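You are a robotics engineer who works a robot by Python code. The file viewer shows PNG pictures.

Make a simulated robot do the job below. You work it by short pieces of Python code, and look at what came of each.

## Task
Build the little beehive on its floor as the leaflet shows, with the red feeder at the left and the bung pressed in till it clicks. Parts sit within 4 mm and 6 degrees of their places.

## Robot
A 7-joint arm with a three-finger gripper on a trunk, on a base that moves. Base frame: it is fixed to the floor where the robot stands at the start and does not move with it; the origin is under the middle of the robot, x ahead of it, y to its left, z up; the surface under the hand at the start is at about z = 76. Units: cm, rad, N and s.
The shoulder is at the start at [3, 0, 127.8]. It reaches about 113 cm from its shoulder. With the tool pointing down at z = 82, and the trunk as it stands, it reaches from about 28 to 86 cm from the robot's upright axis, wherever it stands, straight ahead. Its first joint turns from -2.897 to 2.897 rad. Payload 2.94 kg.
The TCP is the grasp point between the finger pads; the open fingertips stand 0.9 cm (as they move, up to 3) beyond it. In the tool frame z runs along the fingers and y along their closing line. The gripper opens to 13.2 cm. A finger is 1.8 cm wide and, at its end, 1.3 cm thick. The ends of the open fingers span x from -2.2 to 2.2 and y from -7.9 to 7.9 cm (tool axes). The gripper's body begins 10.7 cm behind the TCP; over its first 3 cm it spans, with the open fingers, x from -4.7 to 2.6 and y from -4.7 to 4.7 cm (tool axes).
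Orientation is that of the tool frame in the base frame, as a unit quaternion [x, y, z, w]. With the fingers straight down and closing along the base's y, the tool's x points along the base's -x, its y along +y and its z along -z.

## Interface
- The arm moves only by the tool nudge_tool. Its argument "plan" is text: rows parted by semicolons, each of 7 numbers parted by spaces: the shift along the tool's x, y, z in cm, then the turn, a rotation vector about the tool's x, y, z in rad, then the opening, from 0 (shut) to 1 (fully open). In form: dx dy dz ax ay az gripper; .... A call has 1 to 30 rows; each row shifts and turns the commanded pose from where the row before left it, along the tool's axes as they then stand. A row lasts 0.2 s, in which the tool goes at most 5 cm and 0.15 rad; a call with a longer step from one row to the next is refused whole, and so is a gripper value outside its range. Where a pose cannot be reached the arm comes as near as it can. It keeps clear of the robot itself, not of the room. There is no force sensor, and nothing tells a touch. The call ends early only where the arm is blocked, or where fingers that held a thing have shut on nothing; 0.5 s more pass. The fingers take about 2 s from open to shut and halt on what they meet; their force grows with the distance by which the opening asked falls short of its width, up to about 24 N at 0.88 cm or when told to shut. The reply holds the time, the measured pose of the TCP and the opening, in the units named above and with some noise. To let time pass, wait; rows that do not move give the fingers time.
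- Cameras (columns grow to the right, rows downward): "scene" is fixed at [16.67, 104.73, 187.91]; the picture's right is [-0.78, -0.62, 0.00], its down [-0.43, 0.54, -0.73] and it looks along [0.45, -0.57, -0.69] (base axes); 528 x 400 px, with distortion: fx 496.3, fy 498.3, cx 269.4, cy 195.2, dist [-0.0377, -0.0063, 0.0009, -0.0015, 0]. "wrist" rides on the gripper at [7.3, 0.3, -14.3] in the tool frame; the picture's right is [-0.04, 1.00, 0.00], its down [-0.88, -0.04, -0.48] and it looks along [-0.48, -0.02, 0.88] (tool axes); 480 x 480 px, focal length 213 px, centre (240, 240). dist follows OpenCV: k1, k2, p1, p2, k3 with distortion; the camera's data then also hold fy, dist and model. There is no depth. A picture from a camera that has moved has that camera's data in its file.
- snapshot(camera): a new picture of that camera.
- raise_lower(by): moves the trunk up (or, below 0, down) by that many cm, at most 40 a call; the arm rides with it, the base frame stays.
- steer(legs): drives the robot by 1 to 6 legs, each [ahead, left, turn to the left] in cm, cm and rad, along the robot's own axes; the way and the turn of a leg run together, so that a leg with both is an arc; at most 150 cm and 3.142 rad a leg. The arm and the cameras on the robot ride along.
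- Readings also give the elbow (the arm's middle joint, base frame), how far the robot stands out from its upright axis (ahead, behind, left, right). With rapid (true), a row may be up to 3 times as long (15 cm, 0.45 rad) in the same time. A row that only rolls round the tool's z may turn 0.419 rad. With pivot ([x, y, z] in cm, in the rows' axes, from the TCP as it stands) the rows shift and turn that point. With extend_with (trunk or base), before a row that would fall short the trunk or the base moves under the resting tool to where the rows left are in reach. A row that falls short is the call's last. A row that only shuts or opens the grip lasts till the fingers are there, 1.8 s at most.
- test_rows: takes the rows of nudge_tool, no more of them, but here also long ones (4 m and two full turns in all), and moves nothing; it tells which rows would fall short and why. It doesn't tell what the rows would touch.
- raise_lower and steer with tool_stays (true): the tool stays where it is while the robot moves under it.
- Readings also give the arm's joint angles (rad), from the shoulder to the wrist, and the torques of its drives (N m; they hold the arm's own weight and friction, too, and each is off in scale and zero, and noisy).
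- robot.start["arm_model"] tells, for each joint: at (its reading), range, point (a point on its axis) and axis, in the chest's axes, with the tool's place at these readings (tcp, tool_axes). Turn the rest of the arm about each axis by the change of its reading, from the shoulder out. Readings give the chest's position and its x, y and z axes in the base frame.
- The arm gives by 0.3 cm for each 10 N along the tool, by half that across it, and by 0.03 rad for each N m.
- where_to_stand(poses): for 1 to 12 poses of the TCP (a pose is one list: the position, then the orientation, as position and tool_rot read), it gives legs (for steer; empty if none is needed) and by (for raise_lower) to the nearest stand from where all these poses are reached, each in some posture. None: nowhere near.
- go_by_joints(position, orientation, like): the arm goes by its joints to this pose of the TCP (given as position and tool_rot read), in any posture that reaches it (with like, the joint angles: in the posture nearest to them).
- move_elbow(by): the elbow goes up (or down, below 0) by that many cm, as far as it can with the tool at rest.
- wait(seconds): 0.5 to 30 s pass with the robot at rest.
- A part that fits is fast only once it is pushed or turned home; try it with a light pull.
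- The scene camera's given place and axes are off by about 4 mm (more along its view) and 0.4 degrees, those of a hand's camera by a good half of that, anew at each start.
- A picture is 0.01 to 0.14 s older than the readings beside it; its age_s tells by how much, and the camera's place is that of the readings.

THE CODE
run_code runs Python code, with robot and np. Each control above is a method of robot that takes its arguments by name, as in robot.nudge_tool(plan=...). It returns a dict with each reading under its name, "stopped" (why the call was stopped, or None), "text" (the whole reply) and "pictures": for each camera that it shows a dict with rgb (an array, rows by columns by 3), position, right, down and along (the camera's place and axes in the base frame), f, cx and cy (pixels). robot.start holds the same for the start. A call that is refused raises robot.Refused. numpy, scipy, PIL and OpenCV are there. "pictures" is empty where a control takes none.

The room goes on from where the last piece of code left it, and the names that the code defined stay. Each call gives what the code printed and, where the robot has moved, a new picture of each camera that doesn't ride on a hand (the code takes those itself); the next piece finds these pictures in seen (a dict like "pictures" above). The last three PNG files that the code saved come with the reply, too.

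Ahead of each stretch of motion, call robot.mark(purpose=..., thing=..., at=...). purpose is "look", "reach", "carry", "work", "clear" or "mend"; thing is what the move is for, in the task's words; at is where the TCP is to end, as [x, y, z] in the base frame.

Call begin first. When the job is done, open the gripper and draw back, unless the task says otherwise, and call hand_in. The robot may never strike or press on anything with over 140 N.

Request:
begin()

```text
The code runs in /workdir/runs/start0.
time: 0.0
position: [50.39, -18.59, 110.25]
tool_rot: [0.0, 1.0, 0.0, 0.0]
finger_gap: 13.2
joint angles: [0.377, 0.148, 0.489, 1.777, 0.002, 0.724, -0.379]
joint torques: [-1.35, -30.25, -25.79, -9.07, 0.03, -0.26, 0.09]
elbow: [21.7, -7.21, 165.29]
trunk travel left (down, up): [-34.1, 19.9]
robot x, y, heading: [0.13, -0.13, -0.002]
stands out: [56.8, 27.0, 27.2, 27.5]
chest position: [0.49, -0.06, 127.71]
chest axes: [[1.0, 0.0, -0.004], [0.0, 1.0, 0.0004], [0.004, -0.0004, 1.0]]
at 0 s; pictures: scene
```

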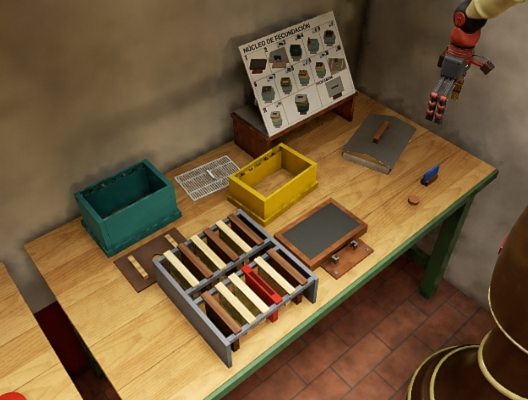

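```python
from PIL import Image
import cv2, json
print(robot.start.keys())
print(robot.start['text'])
print(robot.start['arm_model'])
s=robot.snapshot(camera='scene')['pictures']['scene']
w=robot.snapshot(camera='wrist')['pictures']['wrist']
print({k:v for k,v in s.items() if k!='rgb'})
print({k:v for k,v in w.items() if k!='rgb'})
Image.fromarray(s['rgb']).resize((1584,1200),Image.LANCZOS).save('s.png')
Image.fromarray(w['rgb']).resize((960,960),Image.LANCZOS).save('w.png')
```

```text
dict_keys(['stopped', 'text', 'time', 'position', 'tool_rot', 'finger_gap', 'joint angles', 'joint torques', 'elbow', 'trunk travel left (down, up)', 'robot x, y, heading', 'stands out', 'chest position', 'chest axes', 'pictures', 'arm_model'])
time: 0.0
position: [50.39, -18.59, 110.25]
tool_rot: [0.0, 1.0, 0.0, 0.0]
finger_gap: 13.2
joint angles: [0.377, 0.148, 0.489, 1.777, 0.002, 0.724, -0.379]
joint torques: [-1.35, -30.25, -25.79, -9.07, 0.03, -0.26, 0.09]
elbow: [21.7, -7.21, 165.29]
trunk travel left (down, up): [-34.1, 19.9]
robot x, y, heading: [0.13, -0.13, -0.002]
stands out: [56.8, 27.0, 27.2, 27.5]
chest position: [0.49, -0.06, 127.71]
chest axes: [[1.0, 0.0, -0.004], [0.0, 1.0, 0.0004], [0.004, -0.0004, 1.0]]
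{'at': [0.37699, 0.14748, 0.48887, 1.77762, 0.0014, 0.72501, -0.37804], 'range': [[-2.86234, 2.86234], [-1.46608, 2.05949], [-0.45379, 1.65806], [0.03491, 2.56563], [-2.86234, 2.86234], [-2.00713, 2.00713], [-3.00197, 3.00197]], 'point': [[2.56, 0.04, -17.68], [2.49, 0.05, 0.12], [5.46, -1.15, 22.25], [20.86, -7.27, 37.82], [31.95, -11.65, 30.77], [49.39, -18.53, 9.88], [49.43, -18.53, 2.88]], 'axis': [[0.004, -0.0004, -1.0], [0.3681, 0.9298, 0.0011], [0.3681, 0.9298, 0.0011], [0.3681, 0.9298, 0.0011], [0.6213, -0.2451, -0.7442], [0.3691, 0.9294, 0.002], [0.0068, -0.0005, -1.0]], 'slides': [False, False, False, False, False, False, False], 'tcp': [49.57, -18.54, -16.92], 'tool_axes': [[-1.0, 0.0001, -0.0068], [0.0001, 1.0, -0.0005], [0.0068, -0.0005, -1.0]]}
{'position': array([ 16.67, 104.73, 187.91]), 'right': array([-0.7839, -0.6209,  0.    ]), 'down': array([-0.4273,  0.5395, -0.7255]), 'along': array([ 0.4504, -0.5687, -0.6882]), 'f': 496.3, 'cx': 269.4, 'cy': 195.2, 'fy': 498.3, 'dist': array([-0.0377, -0.0063,  0.0009, -0.0015,  0.    ]), 'model': 'radial', 'age_s': 0.088}
{'position': array([ 43.13, -18.35, 124.55]), 'right': array([0.0445, 0.999 , 0.0011]), 'down': array([ 0.8794, -0.0397,  0.4744]), 'along': array([ 0.4739, -0.0201, -0.8804]), 'f': 213.1, 'cx': 240.0, 'cy': 240.0, 'age_s': 0.091}
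at 0 s; pictures: s.png, w.png
```

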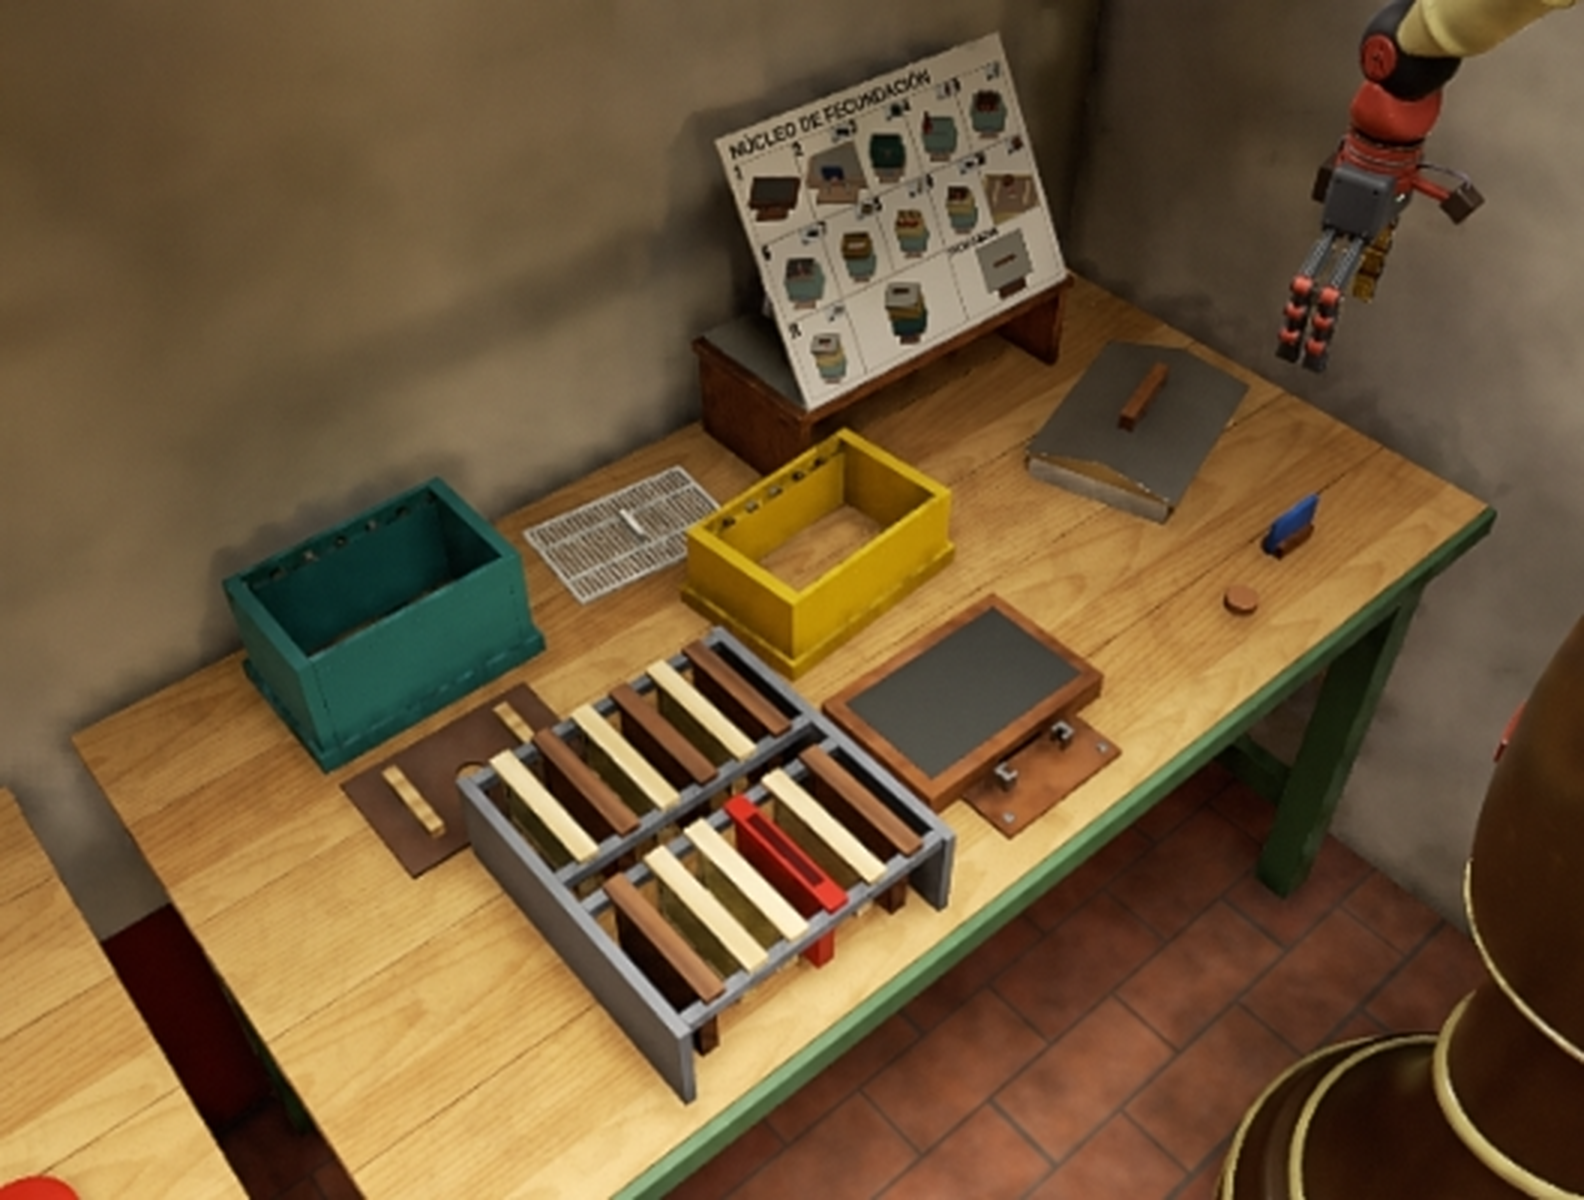

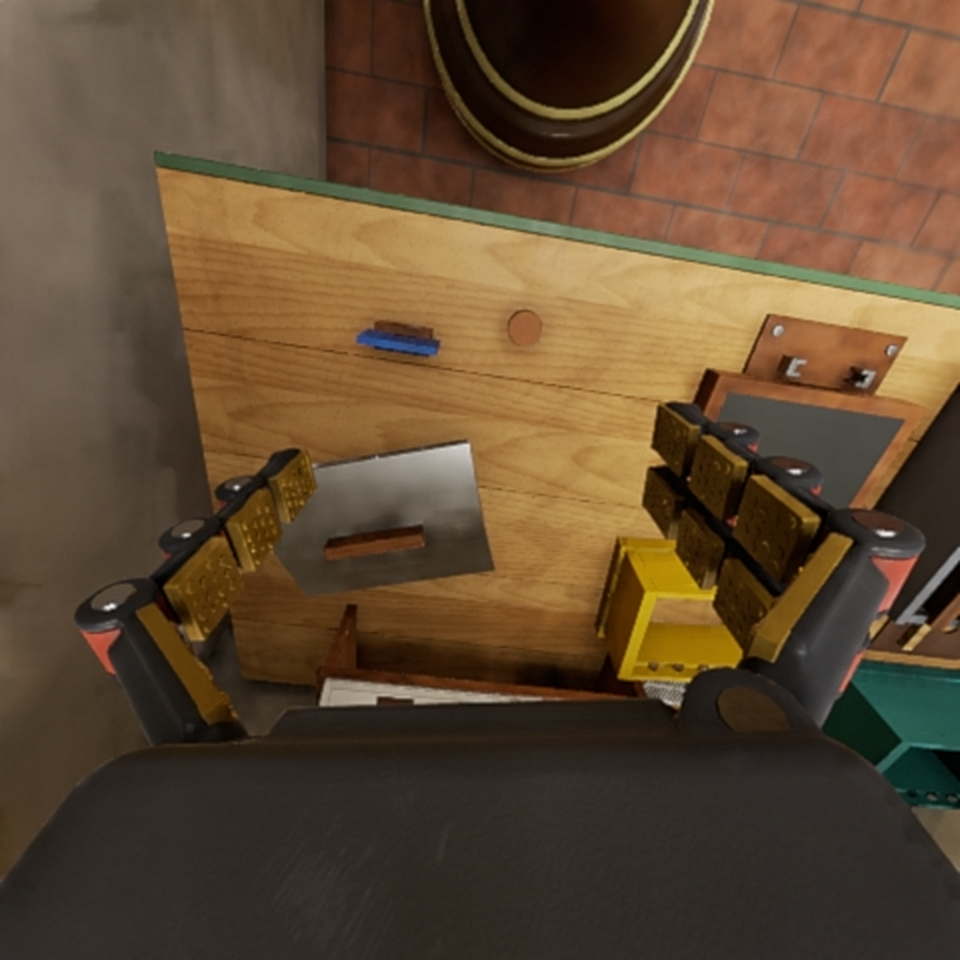

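```python
from scipy.spatial.transform import Rotation as Rot
def snap(cam,n=1):
    ps=[robot.snapshot(camera=cam)['pictures'][cam] for i in range(n)]
    p=dict(ps[-1]); p['rgb']=np.mean([q['rgb'].astype(float) for q in ps],0).round().astype(np.uint8)
    for k in ('position','right','down','along'): p[k]=np.mean([q[k] for q in ps],0)
    return p
def ray(p,u,v):
    if 'dist' in p:
        K=np.array([[p['f'],0,p['cx']],[0,p.get('fy',p['f']),p['cy']],[0,0,1]])
        x,y=cv2.undistortPoints(np.array([[[u,v]]],float),K,np.array(p['dist']))[0,0]
    else: x,y=(u-p['cx'])/p['f'],(v-p['cy'])/p['f']
    d=x*p['right']+y*p['down']+p['along']; return d/np.linalg.norm(d)
def onz(p,u,v,z):
    d=ray(p,u,v); return p['position']+d*(z-p['position'][2])/d[2]
def proj(p,X):
    X=np.atleast_2d(X)-p['position']; c=np.stack([X@p['right'],X@p['down'],X@p['along']],1)
    K=np.array([[p['f'],0,p['cx']],[0,p.get('fy',p['f']),p['cy']],[0,0,1]])
    return cv2.projectPoints(c,np.zeros(3),np.zeros(3),K,np.array(p.get('dist',np.zeros(5)),float))[0][:,0]
from PIL import ImageDraw
def crop(p,box,sc,name,grid=10,gamma=1.0,pts=None,lines=None):
    x0,y0,x1,y1=box
    a=p['rgb'][y0:y1,x0:x1]
    if gamma!=1: a=(255*(a/255.)**gamma).astype(np.uint8)
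    im=Image.fromarray(a).resize(((x1-x0)*sc,(y1-y0)*sc),Image.BICUBIC); d=ImageDraw.Draw(im)
    f=lambda u,v:((u-x0+.5)*sc,(v-y0+.5)*sc)
    if grid:
        for u in range((x0//grid+1)*grid,x1,grid):
            X=f(u,0)[0]; d.line([(X,0),(X,7)],fill=(0,255,255)); d.text((X+2,7),str(u),fill=(0,255,255))
            for v in range((y0//grid+1)*grid,y1,grid):
                X,Y=f(u,v); d.ellipse([X-1,Y-1,X+1,Y+1],fill=(0,255,255))
        for v in range((y0//grid+1)*grid,y1,grid):
            Y=f(0,v)[1]; d.line([(0,Y),(7,Y)],fill=(0,255,255)); d.text((9,Y-5),str(v),fill=(0,255,255))
    if pts is not None:
        for q in proj(p,np.array(pts,float)):
            X,Y=f(*q); d.ellipse([X-3,Y-3,X+3,Y+3],outline=(255,0,255))
    if lines is not None:
        for L in lines:
            d.line([f(*q) for q in proj(p,np.array(L,float))],fill=(255,0,255))
    im.save(name); return im
S0=snap('scene',16); W0=snap('wrist',8)
crop(S0,(230,5,370,150),9,'a.png',grid=0)
for n,(u,v) in dict(standL=(775/3,475/3),standR=(1058/3,363/3),bung=(1241/3,600/3),gate=(1288/3,545/3),floorc=(965/3,740/3),tblc=(1495/3,510/3),tblfl=(72/3,738/3),rack=(690/3,1100/3),rack2=(945/3,908/3),green=(328/3,772/3),green2=(545/3,650/3),yel=(793/3,680/3),yel2=(955/3,560/3),roof=(1165/3,522/3)).items(): print(n,onz(S0,u,v,76).round(1))
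```

```text
standL [104.8  -0.2  76. ]
standR [ 90.5 -40.7  76. ]
bung [ 51.7 -15.2  76. ]
gate [ 51.5 -26.7  76. ]
floorc [64.1 19.9 76. ]
tblc [ 35.  -47.6  76. ]
tblfl [133.7  74.8  76. ]
rack [60.2 65.  76. ]
rack2 [54.5 37.3 76. ]
green [110.1  61.6  76. ]
green2 [105.4  37.   76. ]
yel [82.4 24.2 76. ]
yel2 [79.7 -1.1 76. ]
roof [ 64.4 -21.5  76. ]
at 0 s; pictures: a.png
```

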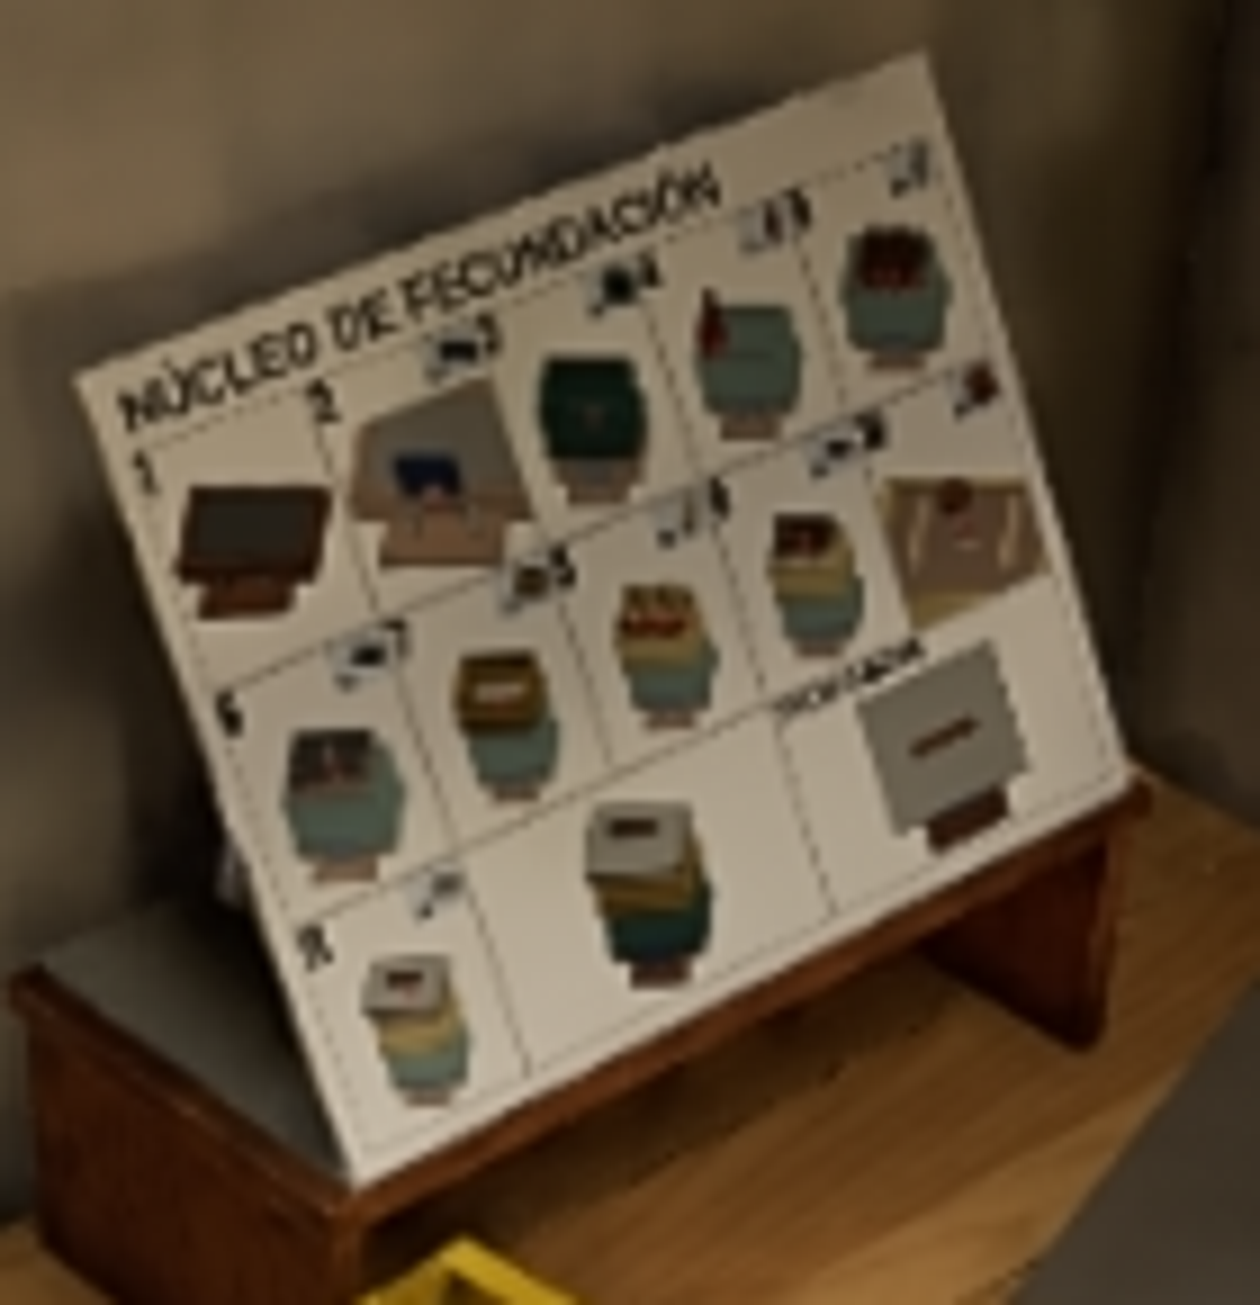

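```python
crop(S0,(265,150,455,290),7,'a.png',gamma=.8)
crop(S0,(65,135,325,300),6,'b.png',gamma=.7)
crop(S0,(140,195,330,375),7,'c.png',gamma=.7)
```

```text
at 0 s; pictures: a.png, b.png, c.png
```

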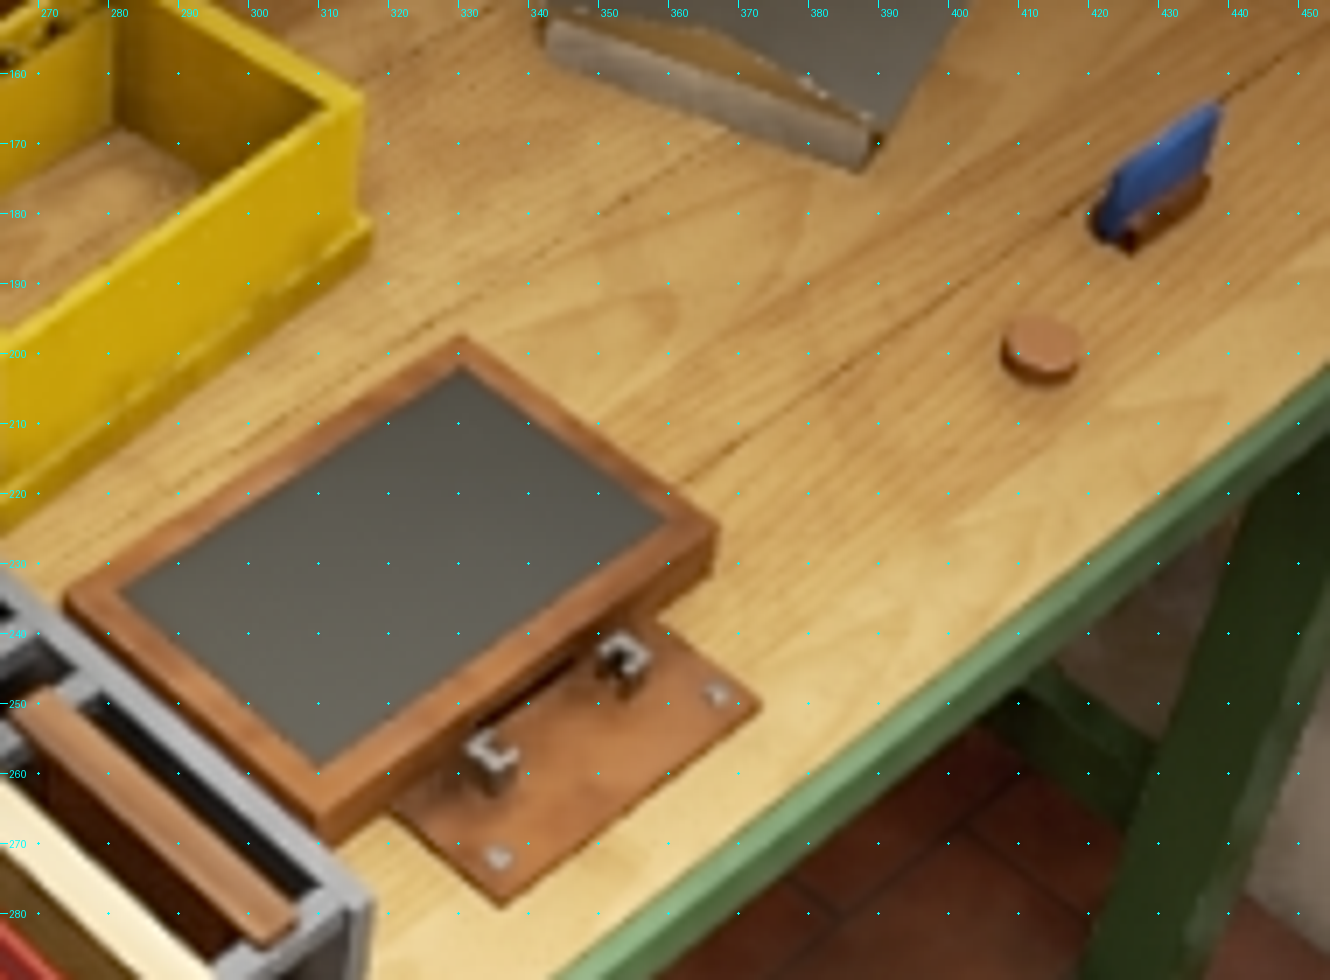

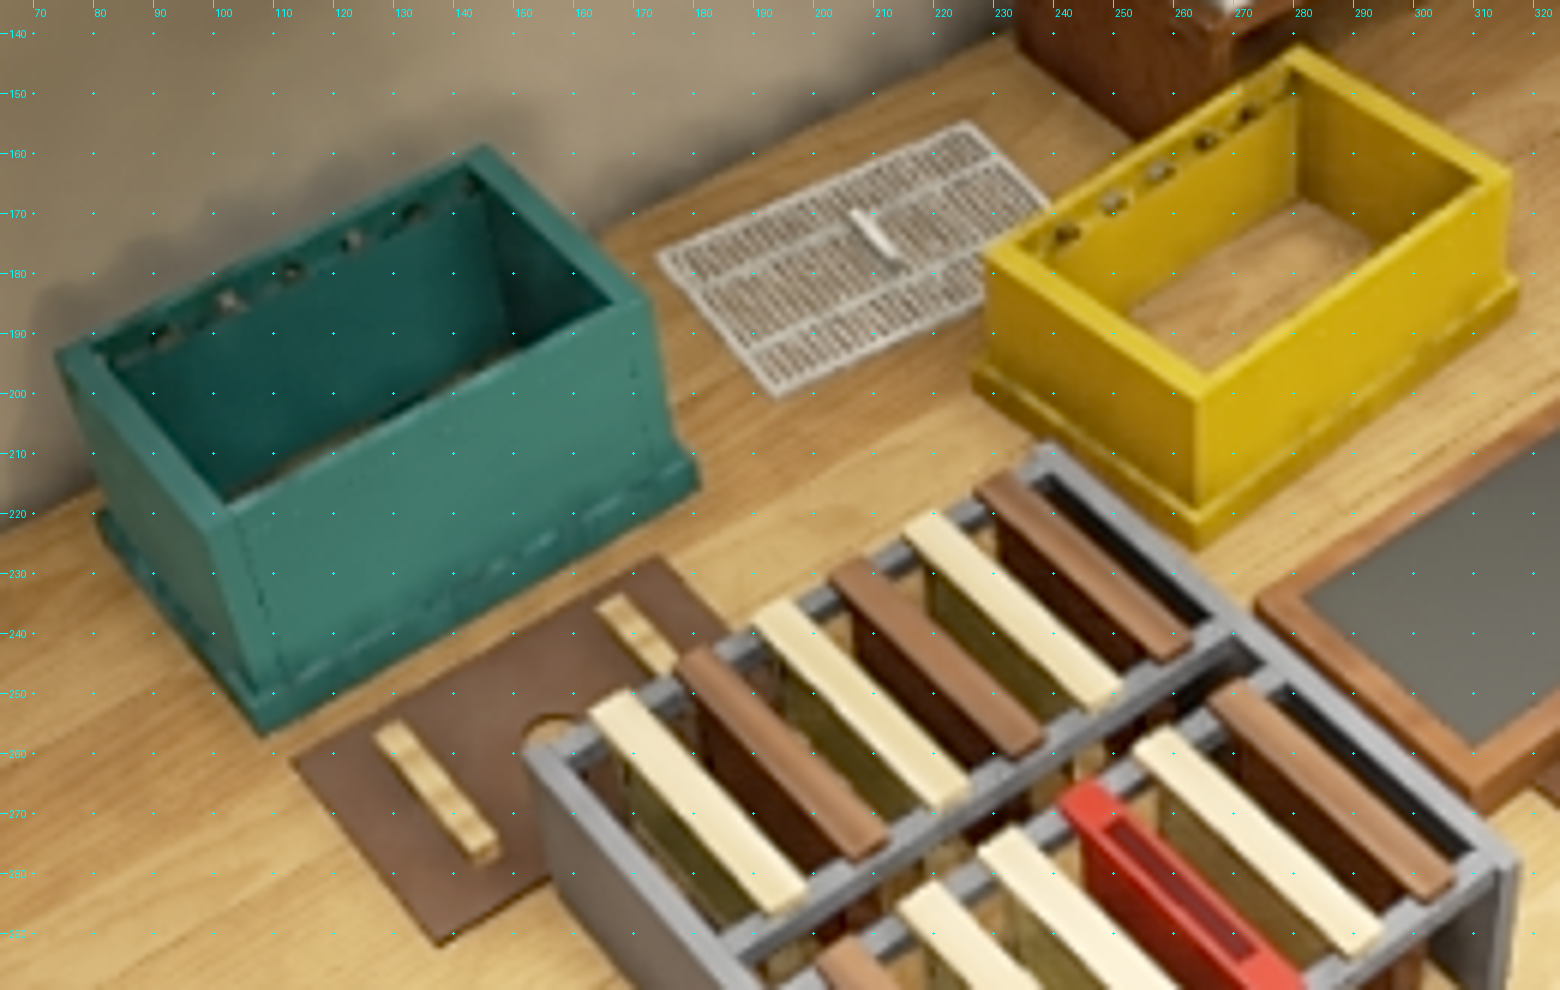

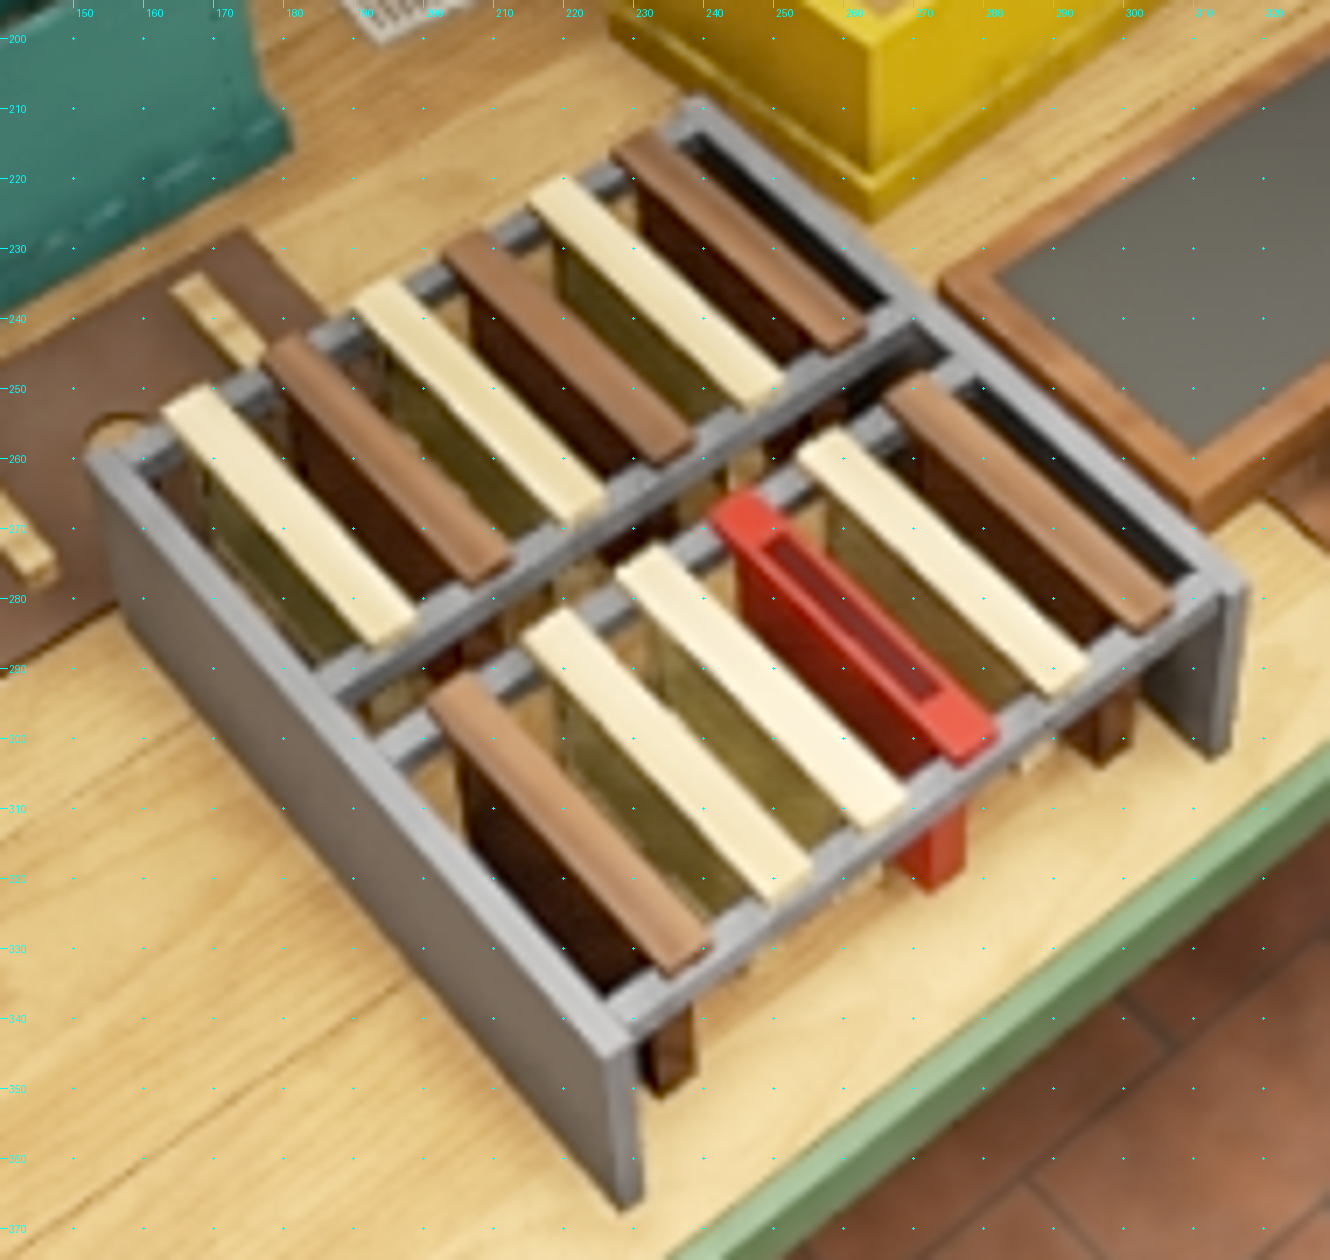

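```python
crop(W0,(165,135,285,195),10,'a.png',gamma=.8)
crop(W0,(335,145,480,265),9,'b.png',gamma=.8)
crop(W0,(110,205,390,365),5,'c.png',gamma=.8)
```

```text
at 0 s; pictures: a.png, b.png, c.png
```

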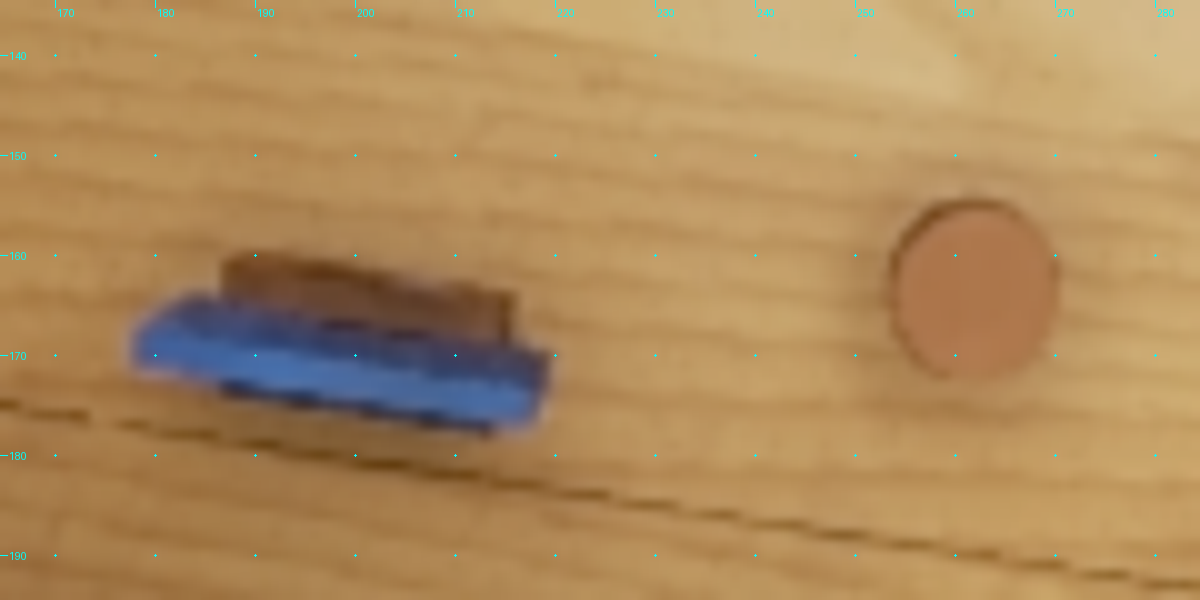

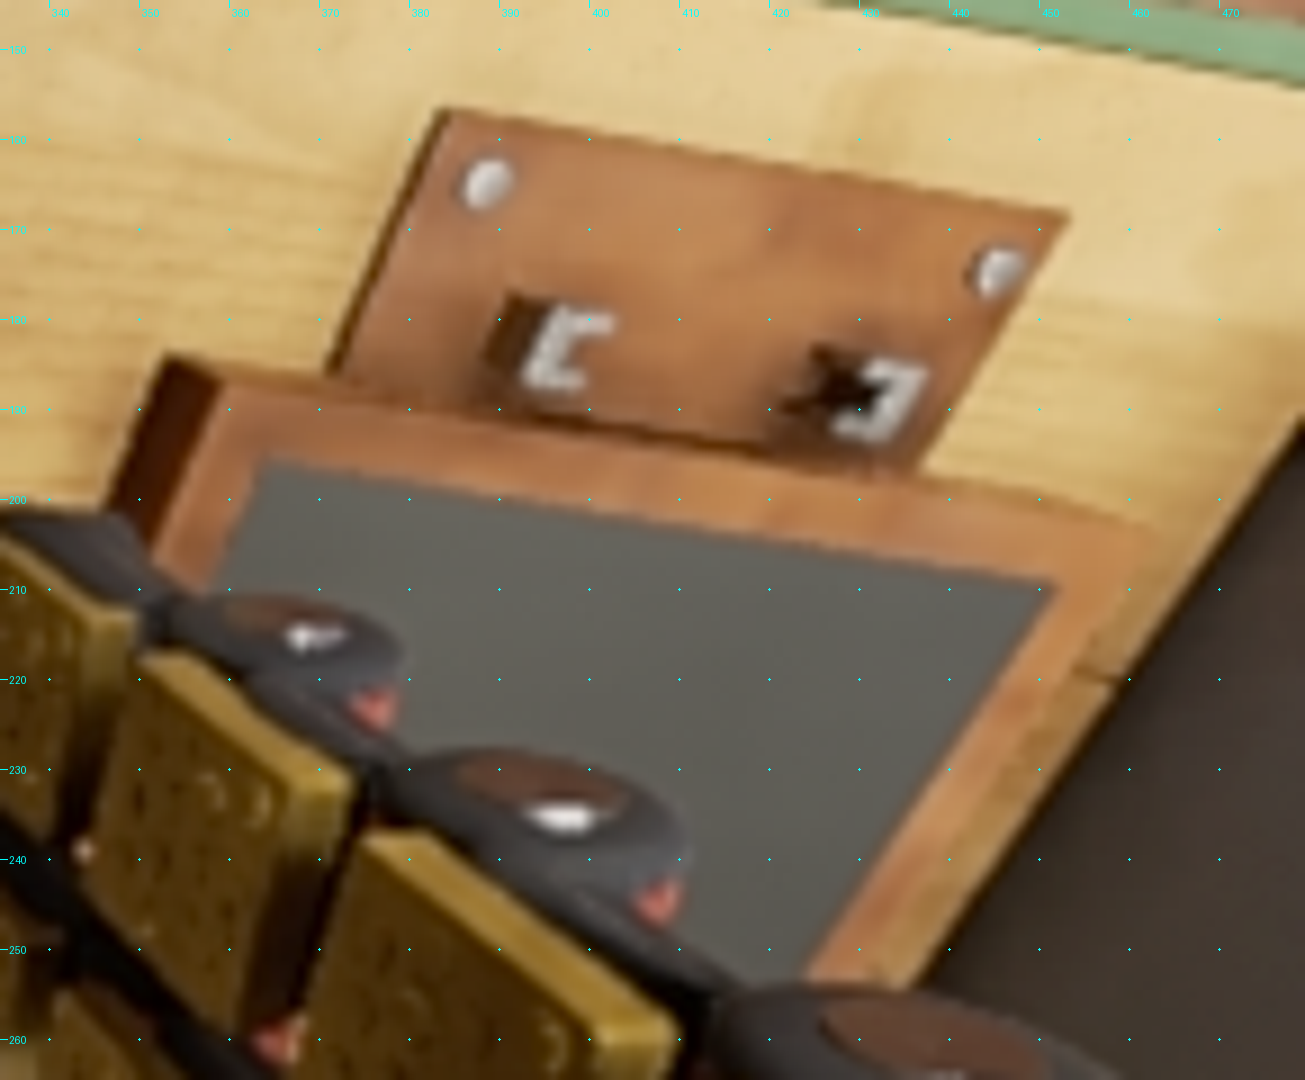

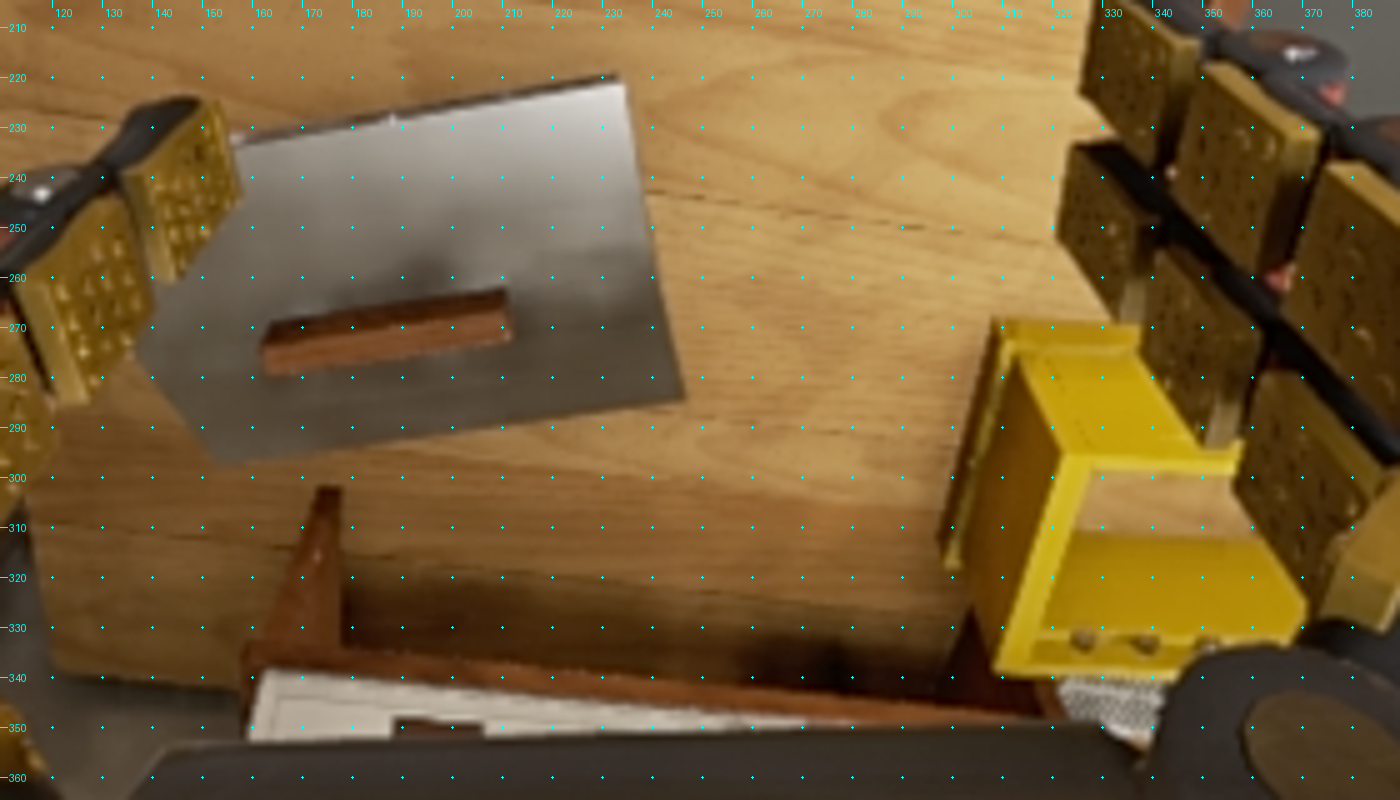

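```python
np.set_printoptions(precision=2,suppress=True,linewidth=160)
def tri(obs):
    A=np.zeros((3,3));b=np.zeros(3)
    for p,u,v in obs:
        d=ray(p,u,v);M=np.eye(3)-np.outer(d,d);A+=M;b+=M@p['position']
    X=np.linalg.solve(A,b)
    return X,np.array([proj(p,X)[0]-[u,v] for p,u,v in obs]).ravel()
C0=dict(lbR=((373,250.2),(384.3,156.6)),lbL=((336,278.5),(453.5,168)),scR=((366.8,248.6),(388.7,165)),scL=((335.8,272),(445.5,174.6)),giFR=((359.8,223.7),(363.4,195.3)),giFL=((310,259.5),(452,209.2)),foFR=((367,224.8),(359.3,187.2)),bung=((413.3,198.7),(262,163.7)),tbl=((498,169.8),(77.5,76)),yFR=((316.3,163.2),(322.5,295.3)),yBR=((281,142),(308.5,339.2)),leafBR=((355,90.5),(162,338.5)),gateR=((437.5,164.7),(178.3,169.3)),gateL=((423.5,174.5),(218.2,175.2)),foot=((351,121),(175.3,302)))
for k,(a,b) in C0.items(): print(k,*tri([(S0,*a),(W0,*b)]))
zb=tri([(S0,*C0['leafBR'][0]),(W0,*C0['leafBR'][1])])[0]
BL=onz(S0,269,136.5,zb[2]); print(BL)
for z in (110,113,116,119): 
    TL=onz(S0,238,45.5,z);TR=onz(S0,332.5,10,z); print(TL,TR,np.linalg.norm(TL-TR),np.linalg.norm(BL-zb),(TL-BL)@(zb-BL))
```

```text
lbR [50.83 12.09 76.47] [ 1.47  0.9  -0.09  2.39]
lbL [53.77 27.59 76.67] [ 1.33  0.97 -0.23  2.09]
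scR [52.45 13.15 77.01] [ 1.29  0.85 -0.09  2.1 ]
scL [54.96 26.02 77.09] [ 1.13  0.85 -0.18  1.79]
giFR [58.22  7.95 79.31] [ 1.37  1.07 -0.03  2.34]
giFL [62.2  28.5  79.37] [ 1.06  0.99 -0.11  1.74]
foFR [56.42  6.78 79.09] [ 1.29  0.95 -0.02  2.19]
bung [ 50.98 -13.92  77.59] [1.56 0.79 0.37 2.64]
tbl [ 34.58 -46.66  77.05] [ 1.66 -0.24  2.91  3.2 ]
yFR [80.34 -0.13 85.98] [ 0.65  1.12 -0.08  1.7 ]
yBR [95.98 -1.84 86.08] [ 0.31  0.82 -0.1   1.09]
leafBR [ 91.01 -40.79  88.67] [ 0.31  1.75 -1.16  2.64]
gateR [ 50.91 -30.76  80.77] [1.85 0.77 1.02 3.31]
gateL [ 52.39 -22.98  80.85] [1.82 0.92 0.66 3.26]
foot [ 90.96 -40.7   75.42] [ 0.33  0.82 -0.31  1.08]
[99.23  0.69 88.67]
[121.09 -10.17 110.  ] [112.04 -54.33 110.  ] 45.082740273189124 42.293235213318965 270.81971022878366
[117.07  -5.75 113.  ] [108.36 -48.21 113.  ] 43.34678569971245 42.293235213318965 120.34361434667053
[113.05  -1.32 116.  ] [104.69 -42.08 116.  ] 41.610831126235794 42.293235213318965 -30.13248153544261
[109.03   3.1  119.  ] [101.02 -35.96 119.  ] 39.87487655275911 42.293235213318965 -180.60857741755575
at 0 s; pictures: none, as the robot has not moved
```

```python
rs=[robot.snapshot(camera='wrist') for i in range(8)]
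print(rs[0]['text']); print(rs[0].keys())
print(np.array([r['pictures']['wrist']['position'] for r in rs]))
print(np.array([r['pictures']['wrist']['along'] for r in rs])*100)
try: print(np.array([r['position']+r['tool_rot'] for r in rs]))
except Exception as e: print(e)
RD=Rot.from_quat([0,1,0,0])
def ori(yaw=0,pitch=0,roll=0):
    # yaw about base z (deg); pitch>0 leans the fingers ahead; roll about the ahead axis
    return Rot.from_euler('z',yaw,degrees=True)*Rot.from_euler('y',-pitch,degrees=True)*Rot.from_euler('x',roll,degrees=True)*RD
CP=np.array([7.3,0.3,-14.3])
CR=RD.inv().apply(np.array([W0['right'],W0['down'],W0['along']])); print(CR*100)
def vcam(pos,R):
    a=R.apply(CR); return dict(position=np.array(pos)+R.apply(CP),right=a[0],down=a[1],along=a[2],f=213.1,cx=240.,cy=240.)
LF=np.array([[99.2,0.7,88.7],[91,-40.8,88.7],[113.8,-2.2,115.4],[105.4,-43.3,115.4]])
for pos,pi in (((86,-18.5,116),50),((88,-19,114),45),((90,-19,116),45),((86,-18.5,120),45)):
    print(pos,pi,proj(vcam(pos,ori(-11,pi)),LF).round().tolist())
```

```text
taken
dict_keys(['stopped', 'text', 'taken', 'pictures'])
[[ 43.13 -18.35 124.55]
 [ 43.13 -18.35 124.55]
 [ 43.13 -18.35 124.55]
 [ 43.13 -18.35 124.55]
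 [ 43.13 -18.35 124.55]
 [ 43.13 -18.35 124.55]
 [ 43.13 -18.35 124.55]
 [ 43.13 -18.35 124.55]]
[[ 47.39  -2.01 -88.04]
 [ 47.39  -2.01 -88.04]
 [ 47.39  -2.01 -88.04]
 [ 47.39  -2.01 -88.04]
 [ 47.39  -2.01 -88.04]
 [ 47.39  -2.01 -88.04]
 [ 47.39  -2.01 -88.04]
 [ 47.39  -2.01 -88.04]]
'position'
[[ -4.45  99.9   -0.11]
 [-87.94  -3.97 -47.44]
 [-47.39  -2.01  88.04]]
(86, -18.5, 116) 50 [[385.0, 57.0], [91.0, 72.0], [359.0, 257.0], [133.0, 265.0]]
(88, -19, 114) 45 [[389.0, 73.0], [91.0, 89.0], [370.0, 278.0], [126.0, 286.0]]
(90, -19, 116) 45 [[392.0, 47.0], [80.0, 64.0], [371.0, 264.0], [118.0, 273.0]]
(86, -18.5, 120) 45 [[371.0, 59.0], [105.0, 73.0], [356.0, 247.0], [135.0, 255.0]]
at 0 s; pictures: none, as the robot has not moved
```

```python
class St: pass
st=St(); st.p=np.array(robot.start['position']); st.R=Rot.from_quat(robot.start['tool_rot']); st.g=1.0; st.last=robot.start
def WP(p=None,R=None,g=None,r=4.0,v=22.): return dict(p=None if p is None else np.array(p,float),R=R,g=g,r=r,v=v)
def plan(wps,acc=45.,wmax=0.68):
    P=[st.p.copy()];Rs=[st.R];G=[st.g]
    for w in wps:
        P.append(P[-1] if w['p'] is None else w['p']);Rs.append(Rs[-1] if w['R'] is None else w['R']);G.append(G[-1] if w['g'] is None else w['g'])
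    Q=np.array([np.r_[p,(R*Rs[0].inv()).as_rotvec(),g,v] for p,R,g,v in zip(P,Rs,G,[0]*len(P))])
    L=[max(np.linalg.norm(Q[i+1,:3]-Q[i,:3]),1e-6) for i in range(len(wps))]
    D=[];cur=Q[0]
    for i,w in enumerate(wps):
        if i<len(wps)-1 and w['r']>0:
            ra=min(w['r'],L[i]*(.5 if i else .9));rb=min(w['r'],L[i+1]*(.5 if i<len(wps)-2 else .9))
            a=Q[i+1]+(Q[i]-Q[i+1])*ra/L[i];b=Q[i+1]+(Q[i+2]-Q[i+1])*rb/L[i+1]
            for t in np.linspace(0,1,100,endpoint=False): q=cur+(a-cur)*t;q[7]=w['v'];D.append(q)
            for t in np.linspace(0,1,60,endpoint=False): q=(1-t)**2*a+2*t*(1-t)*Q[i+1]+t*t*b;q[7]=w['v']*(1-t)+t*wps[i+1]['v'];D.append(q)
            cur=b
        else:
            for t in np.linspace(0,1,100,endpoint=False): q=cur+(Q[i+1]-cur)*t;q[7]=w['v'];D.append(q)
            cur=Q[i+1]
    q=Q[-1].copy();q[7]=wps[-1]['v'];D.append(q);D=np.array(D)
    dp=np.linalg.norm(np.diff(D[:,:3],axis=0),axis=1);da=np.linalg.norm(np.diff(D[:,3:6],axis=0),axis=1)
    ds=np.maximum(np.maximum(dp,da*22/wmax),1e-7)
    v=D[:,7].copy();v[0]=min(v[0],2);v[-1]=min(v[-1],1.5)
    for i in range(1,len(v)): v[i]=min(v[i],np.sqrt(v[i-1]**2+2*acc*ds[i-1]))
    for i in range(len(v)-2,-1,-1): v[i]=min(v[i],np.sqrt(v[i+1]**2+2*acc*ds[i]))
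    T=np.r_[0,np.cumsum(ds/((v[1:]+v[:-1])/2))];n=max(1,int(np.ceil(T[-1]/.2)))
    out=[]
    for t in np.linspace(0,T[-1],n+1)[1:]:
        q=np.array([np.interp(t,T,D[:,k]) for k in range(7)]);out.append((q[:3],Rot.from_rotvec(q[3:6])*Rs[0],float(np.clip(q[6],0,1))))
    return out
def rows(out):
    p,R=st.p,st.R;s=[]
    for p2,R2,g in out:
        s.append(' '.join('%.5f'%x for x in np.r_[R.inv().apply(p2-p),(R.inv()*R2).as_rotvec(),g]));p,R=p2,R2
    return '; '.join(s)
def ypr(R):
    e=(R*RD.inv()).as_euler('ZYX',degrees=True); return np.array([e[0],-e[1],e[2]])
def rep(r):
    st.last=r
    print('t',r['time'],'pos',r['position'],'ypr',ypr(Rot.from_quat(r['tool_rot'])),'err',np.array(r['position'])-st.p,'gap',r['finger_gap'],'stopped',r['stopped'])
    print('   q',r['joint angles'],'tau',r['joint torques'])
def run(out):
    for i in range(0,len(out),30):
        o=out[i:i+30]; r=robot.nudge_tool(plan=rows(o)); st.p,st.R,st.g=o[-1][0].copy(),o[-1][1],o[-1][2]; rep(r)
        if r['stopped']: print(r['text']); raise RuntimeError('stopped')
    return r
def move(*wps,**k): return run(plan(list(wps),**k))
def test(*wps,**k):
    o=plan(list(wps),**k); n=len(o)
    if n>30: o=o[::-1][::int(np.ceil(n/30))][::-1]
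    print(n,'rows',robot.test_rows(plan=rows(o))['text'])
def grip(g,n=1): return run([(st.p.copy(),st.R,g)]*n)
PIC={'S0':S0,'W0':W0}
def look(name,n=6,scene=False):
    PIC['W'+name]=snap('wrist',n); PIC['W'+name]['reading']=(st.last['position'],st.last['tool_rot'],st.last['finger_gap'])
    if scene: PIC['S'+name]=snap('scene',n)
    return PIC['W'+name]
w=WP((90,-19,115.5),ori(-11,47))
test(w)
robot.mark(purpose='look',thing='leaflet',at=[90,-19,115.5])
r=move(w); print(r['text'], r['pictures'].keys())
W1=look('1',10,True)
print({k:v for k,v in W1.items() if k!='rgb'})
print(vcam(r['position'],Rot.from_quat(r['tool_rot'])))
Image.fromarray(W1['rgb'][10:290,50:420][::-1,::-1]).resize((1480,1120),Image.LANCZOS).save('a.png')
```

```text
12 rows every row is in reach
t 3.0 pos [90.18, -18.87, 115.43] ypr [-11.05  47.15   0.06] err [ 0.18  0.13 -0.07] gap 13.2 stopped None
   q [0.222, 0.562, 0.438, 1.204, 0.208, 0.112, -0.227] tau [-1.63, -47.53, -33.81, -12.02, 0.14, -2.27, 0.17]
time: 3.0
position: [90.18, -18.87, 115.43]
tool_rot: [0.088, 0.912, -0.038, 0.398]
finger_gap: 13.2
joint angles: [0.222, 0.562, 0.438, 1.204, 0.208, 0.112, -0.227]
joint torques: [-1.63, -47.53, -33.81, -12.02, 0.14, -2.27, 0.17]
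elbow: [35.12, -7.4, 155.12]
joints allow a turn about the tool's z of: [3.316, -2.793]
trunk travel left (down, up): [-34.1, 19.9]
robot x, y, heading: [0.13, -0.13, -0.002]
stands out: [93.7, 27.0, 27.2, 27.1]
chest position: [0.78, 0.04, 127.64]
chest axes: [[1.0, 0.0, -0.0061], [0.0, 1.0, 0.0003], [0.0061, -0.0003, 1.0]] dict_keys([])
{'position': array([ 74.98, -15.67, 119.95]), 'right': array([0.22, 0.98, 0.03]), 'down': array([ 0.24, -0.08,  0.97]), 'along': array([ 0.95, -0.2 , -0.25]), 'f': 213.1, 'cx': 240.0, 'cy': 240.0, 'age_s': 0.103, 'reading': ([90.18, -18.87, 115.43], [0.088, 0.912, -0.038, 0.398], 13.2)}
{'position': array([ 75.07, -15.63, 119.8 ]), 'right': array([0.22, 0.97, 0.03]), 'down': array([ 0.24, -0.09,  0.97]), 'along': array([ 0.95, -0.2 , -0.25]), 'f': 213.1, 'cx': 240.0, 'cy': 240.0}
at 3 s; pictures: scene, a.png
```

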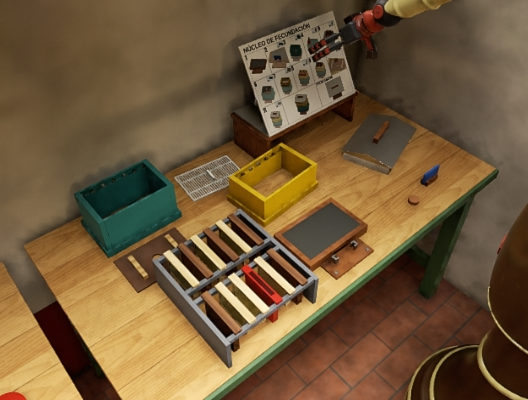

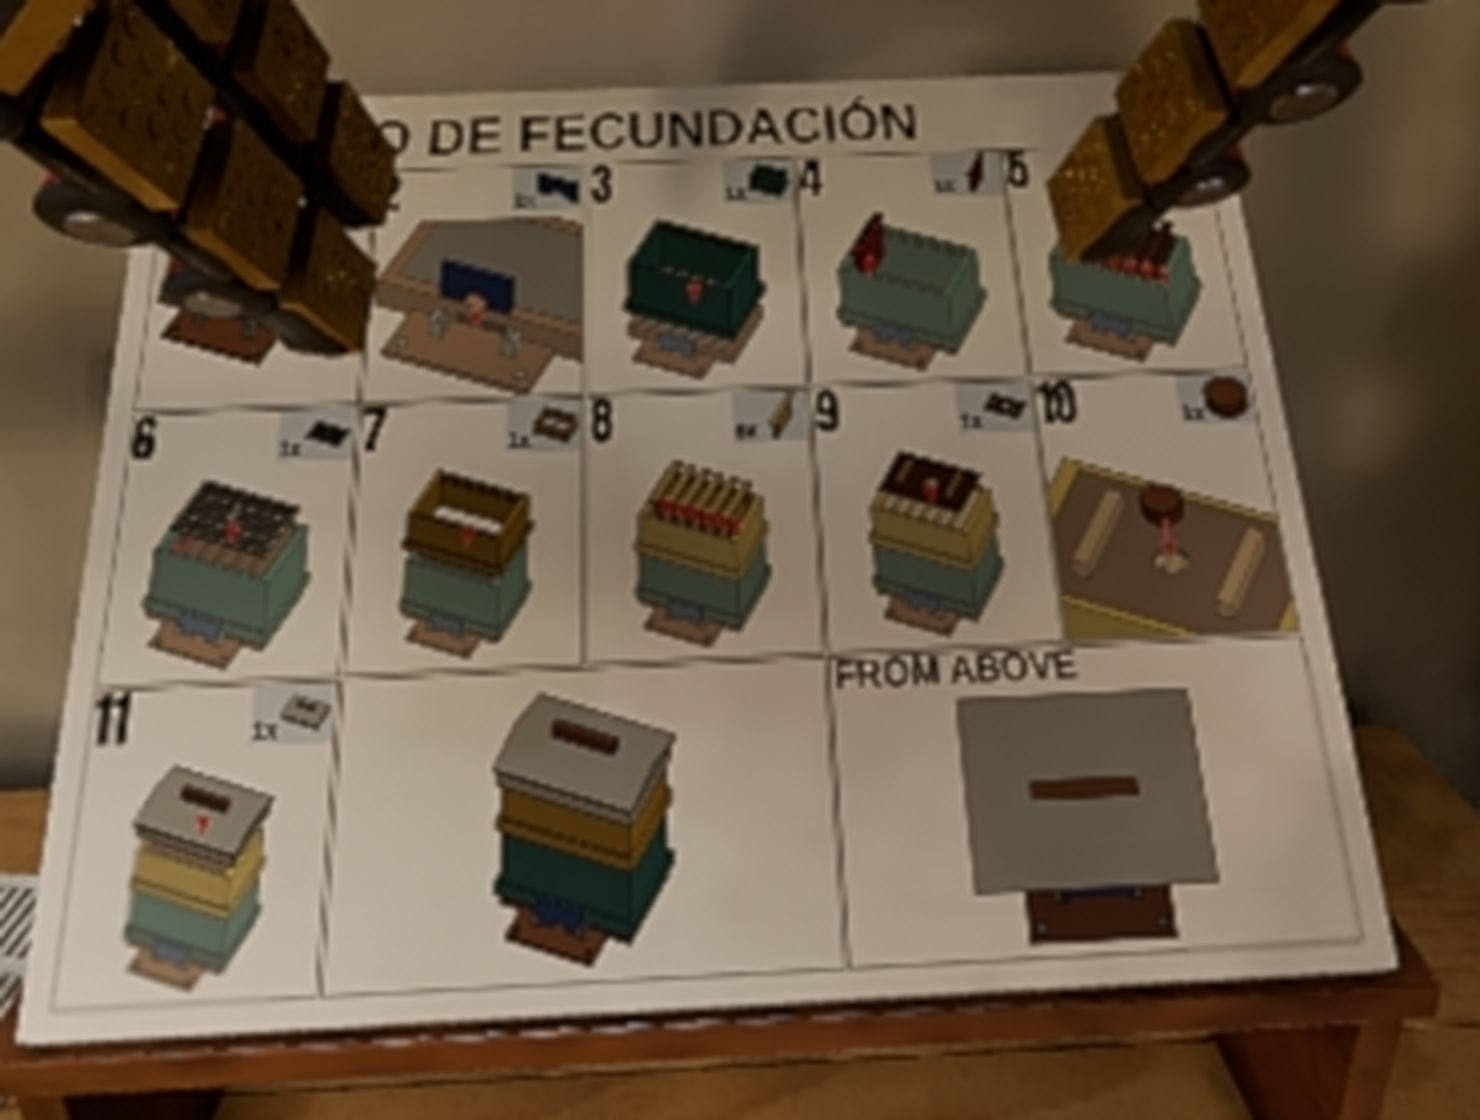

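```python
robot.mark(purpose='reach',thing='blue entrance gate',at=[51.6,-26.9,82.3])
o=plan([WP((56,-26,103),ori(70,5),0.35,r=8),WP((51.6,-26.9,91),ori(79),0.3)])
print(len(o),robot.test_rows(plan=rows(o))['text'])
r=run(o)
W2=look('2',8,True)
def tool_from_cam(p):
    A=np.array([p['right'],p['down'],p['along']]); R=Rot.align_vectors(A,CR)[0]
    return p['position']-R.apply(CP),R
for k in ('W0','W1','W2'):
    p,R=tool_from_cam(PIC[k]); print(p,ypr(R))
crop(W2,(0,0,480,400),3,'a.png',grid=20,gamma=.8)
crop(PIC['S2'],(380,80,500,210),9,'b.png',gamma=.8)
```

```text
16 every row is in reach
t 7.6 pos [51.46, -26.55, 91.08] ypr [78.97  0.41 -0.04] err [-0.14  0.35  0.08] gap 3.87 stopped None
   q [0.506, 0.321, 0.963, 1.307, 0.014, 0.548, -1.897] tau [-1.85, -37.14, -28.58, -7.07, -0.04, -0.16, 0.17]
[ 50.43 -18.65 110.25] [ 0. -0.  0.]
[ 90.09 -18.9  115.57] [-10.78  47.13  -0.18]
[ 51.48 -26.43  91.19] [79.01  0.5  -0.01]
at 8 s; pictures: scene, a.png, b.png
```

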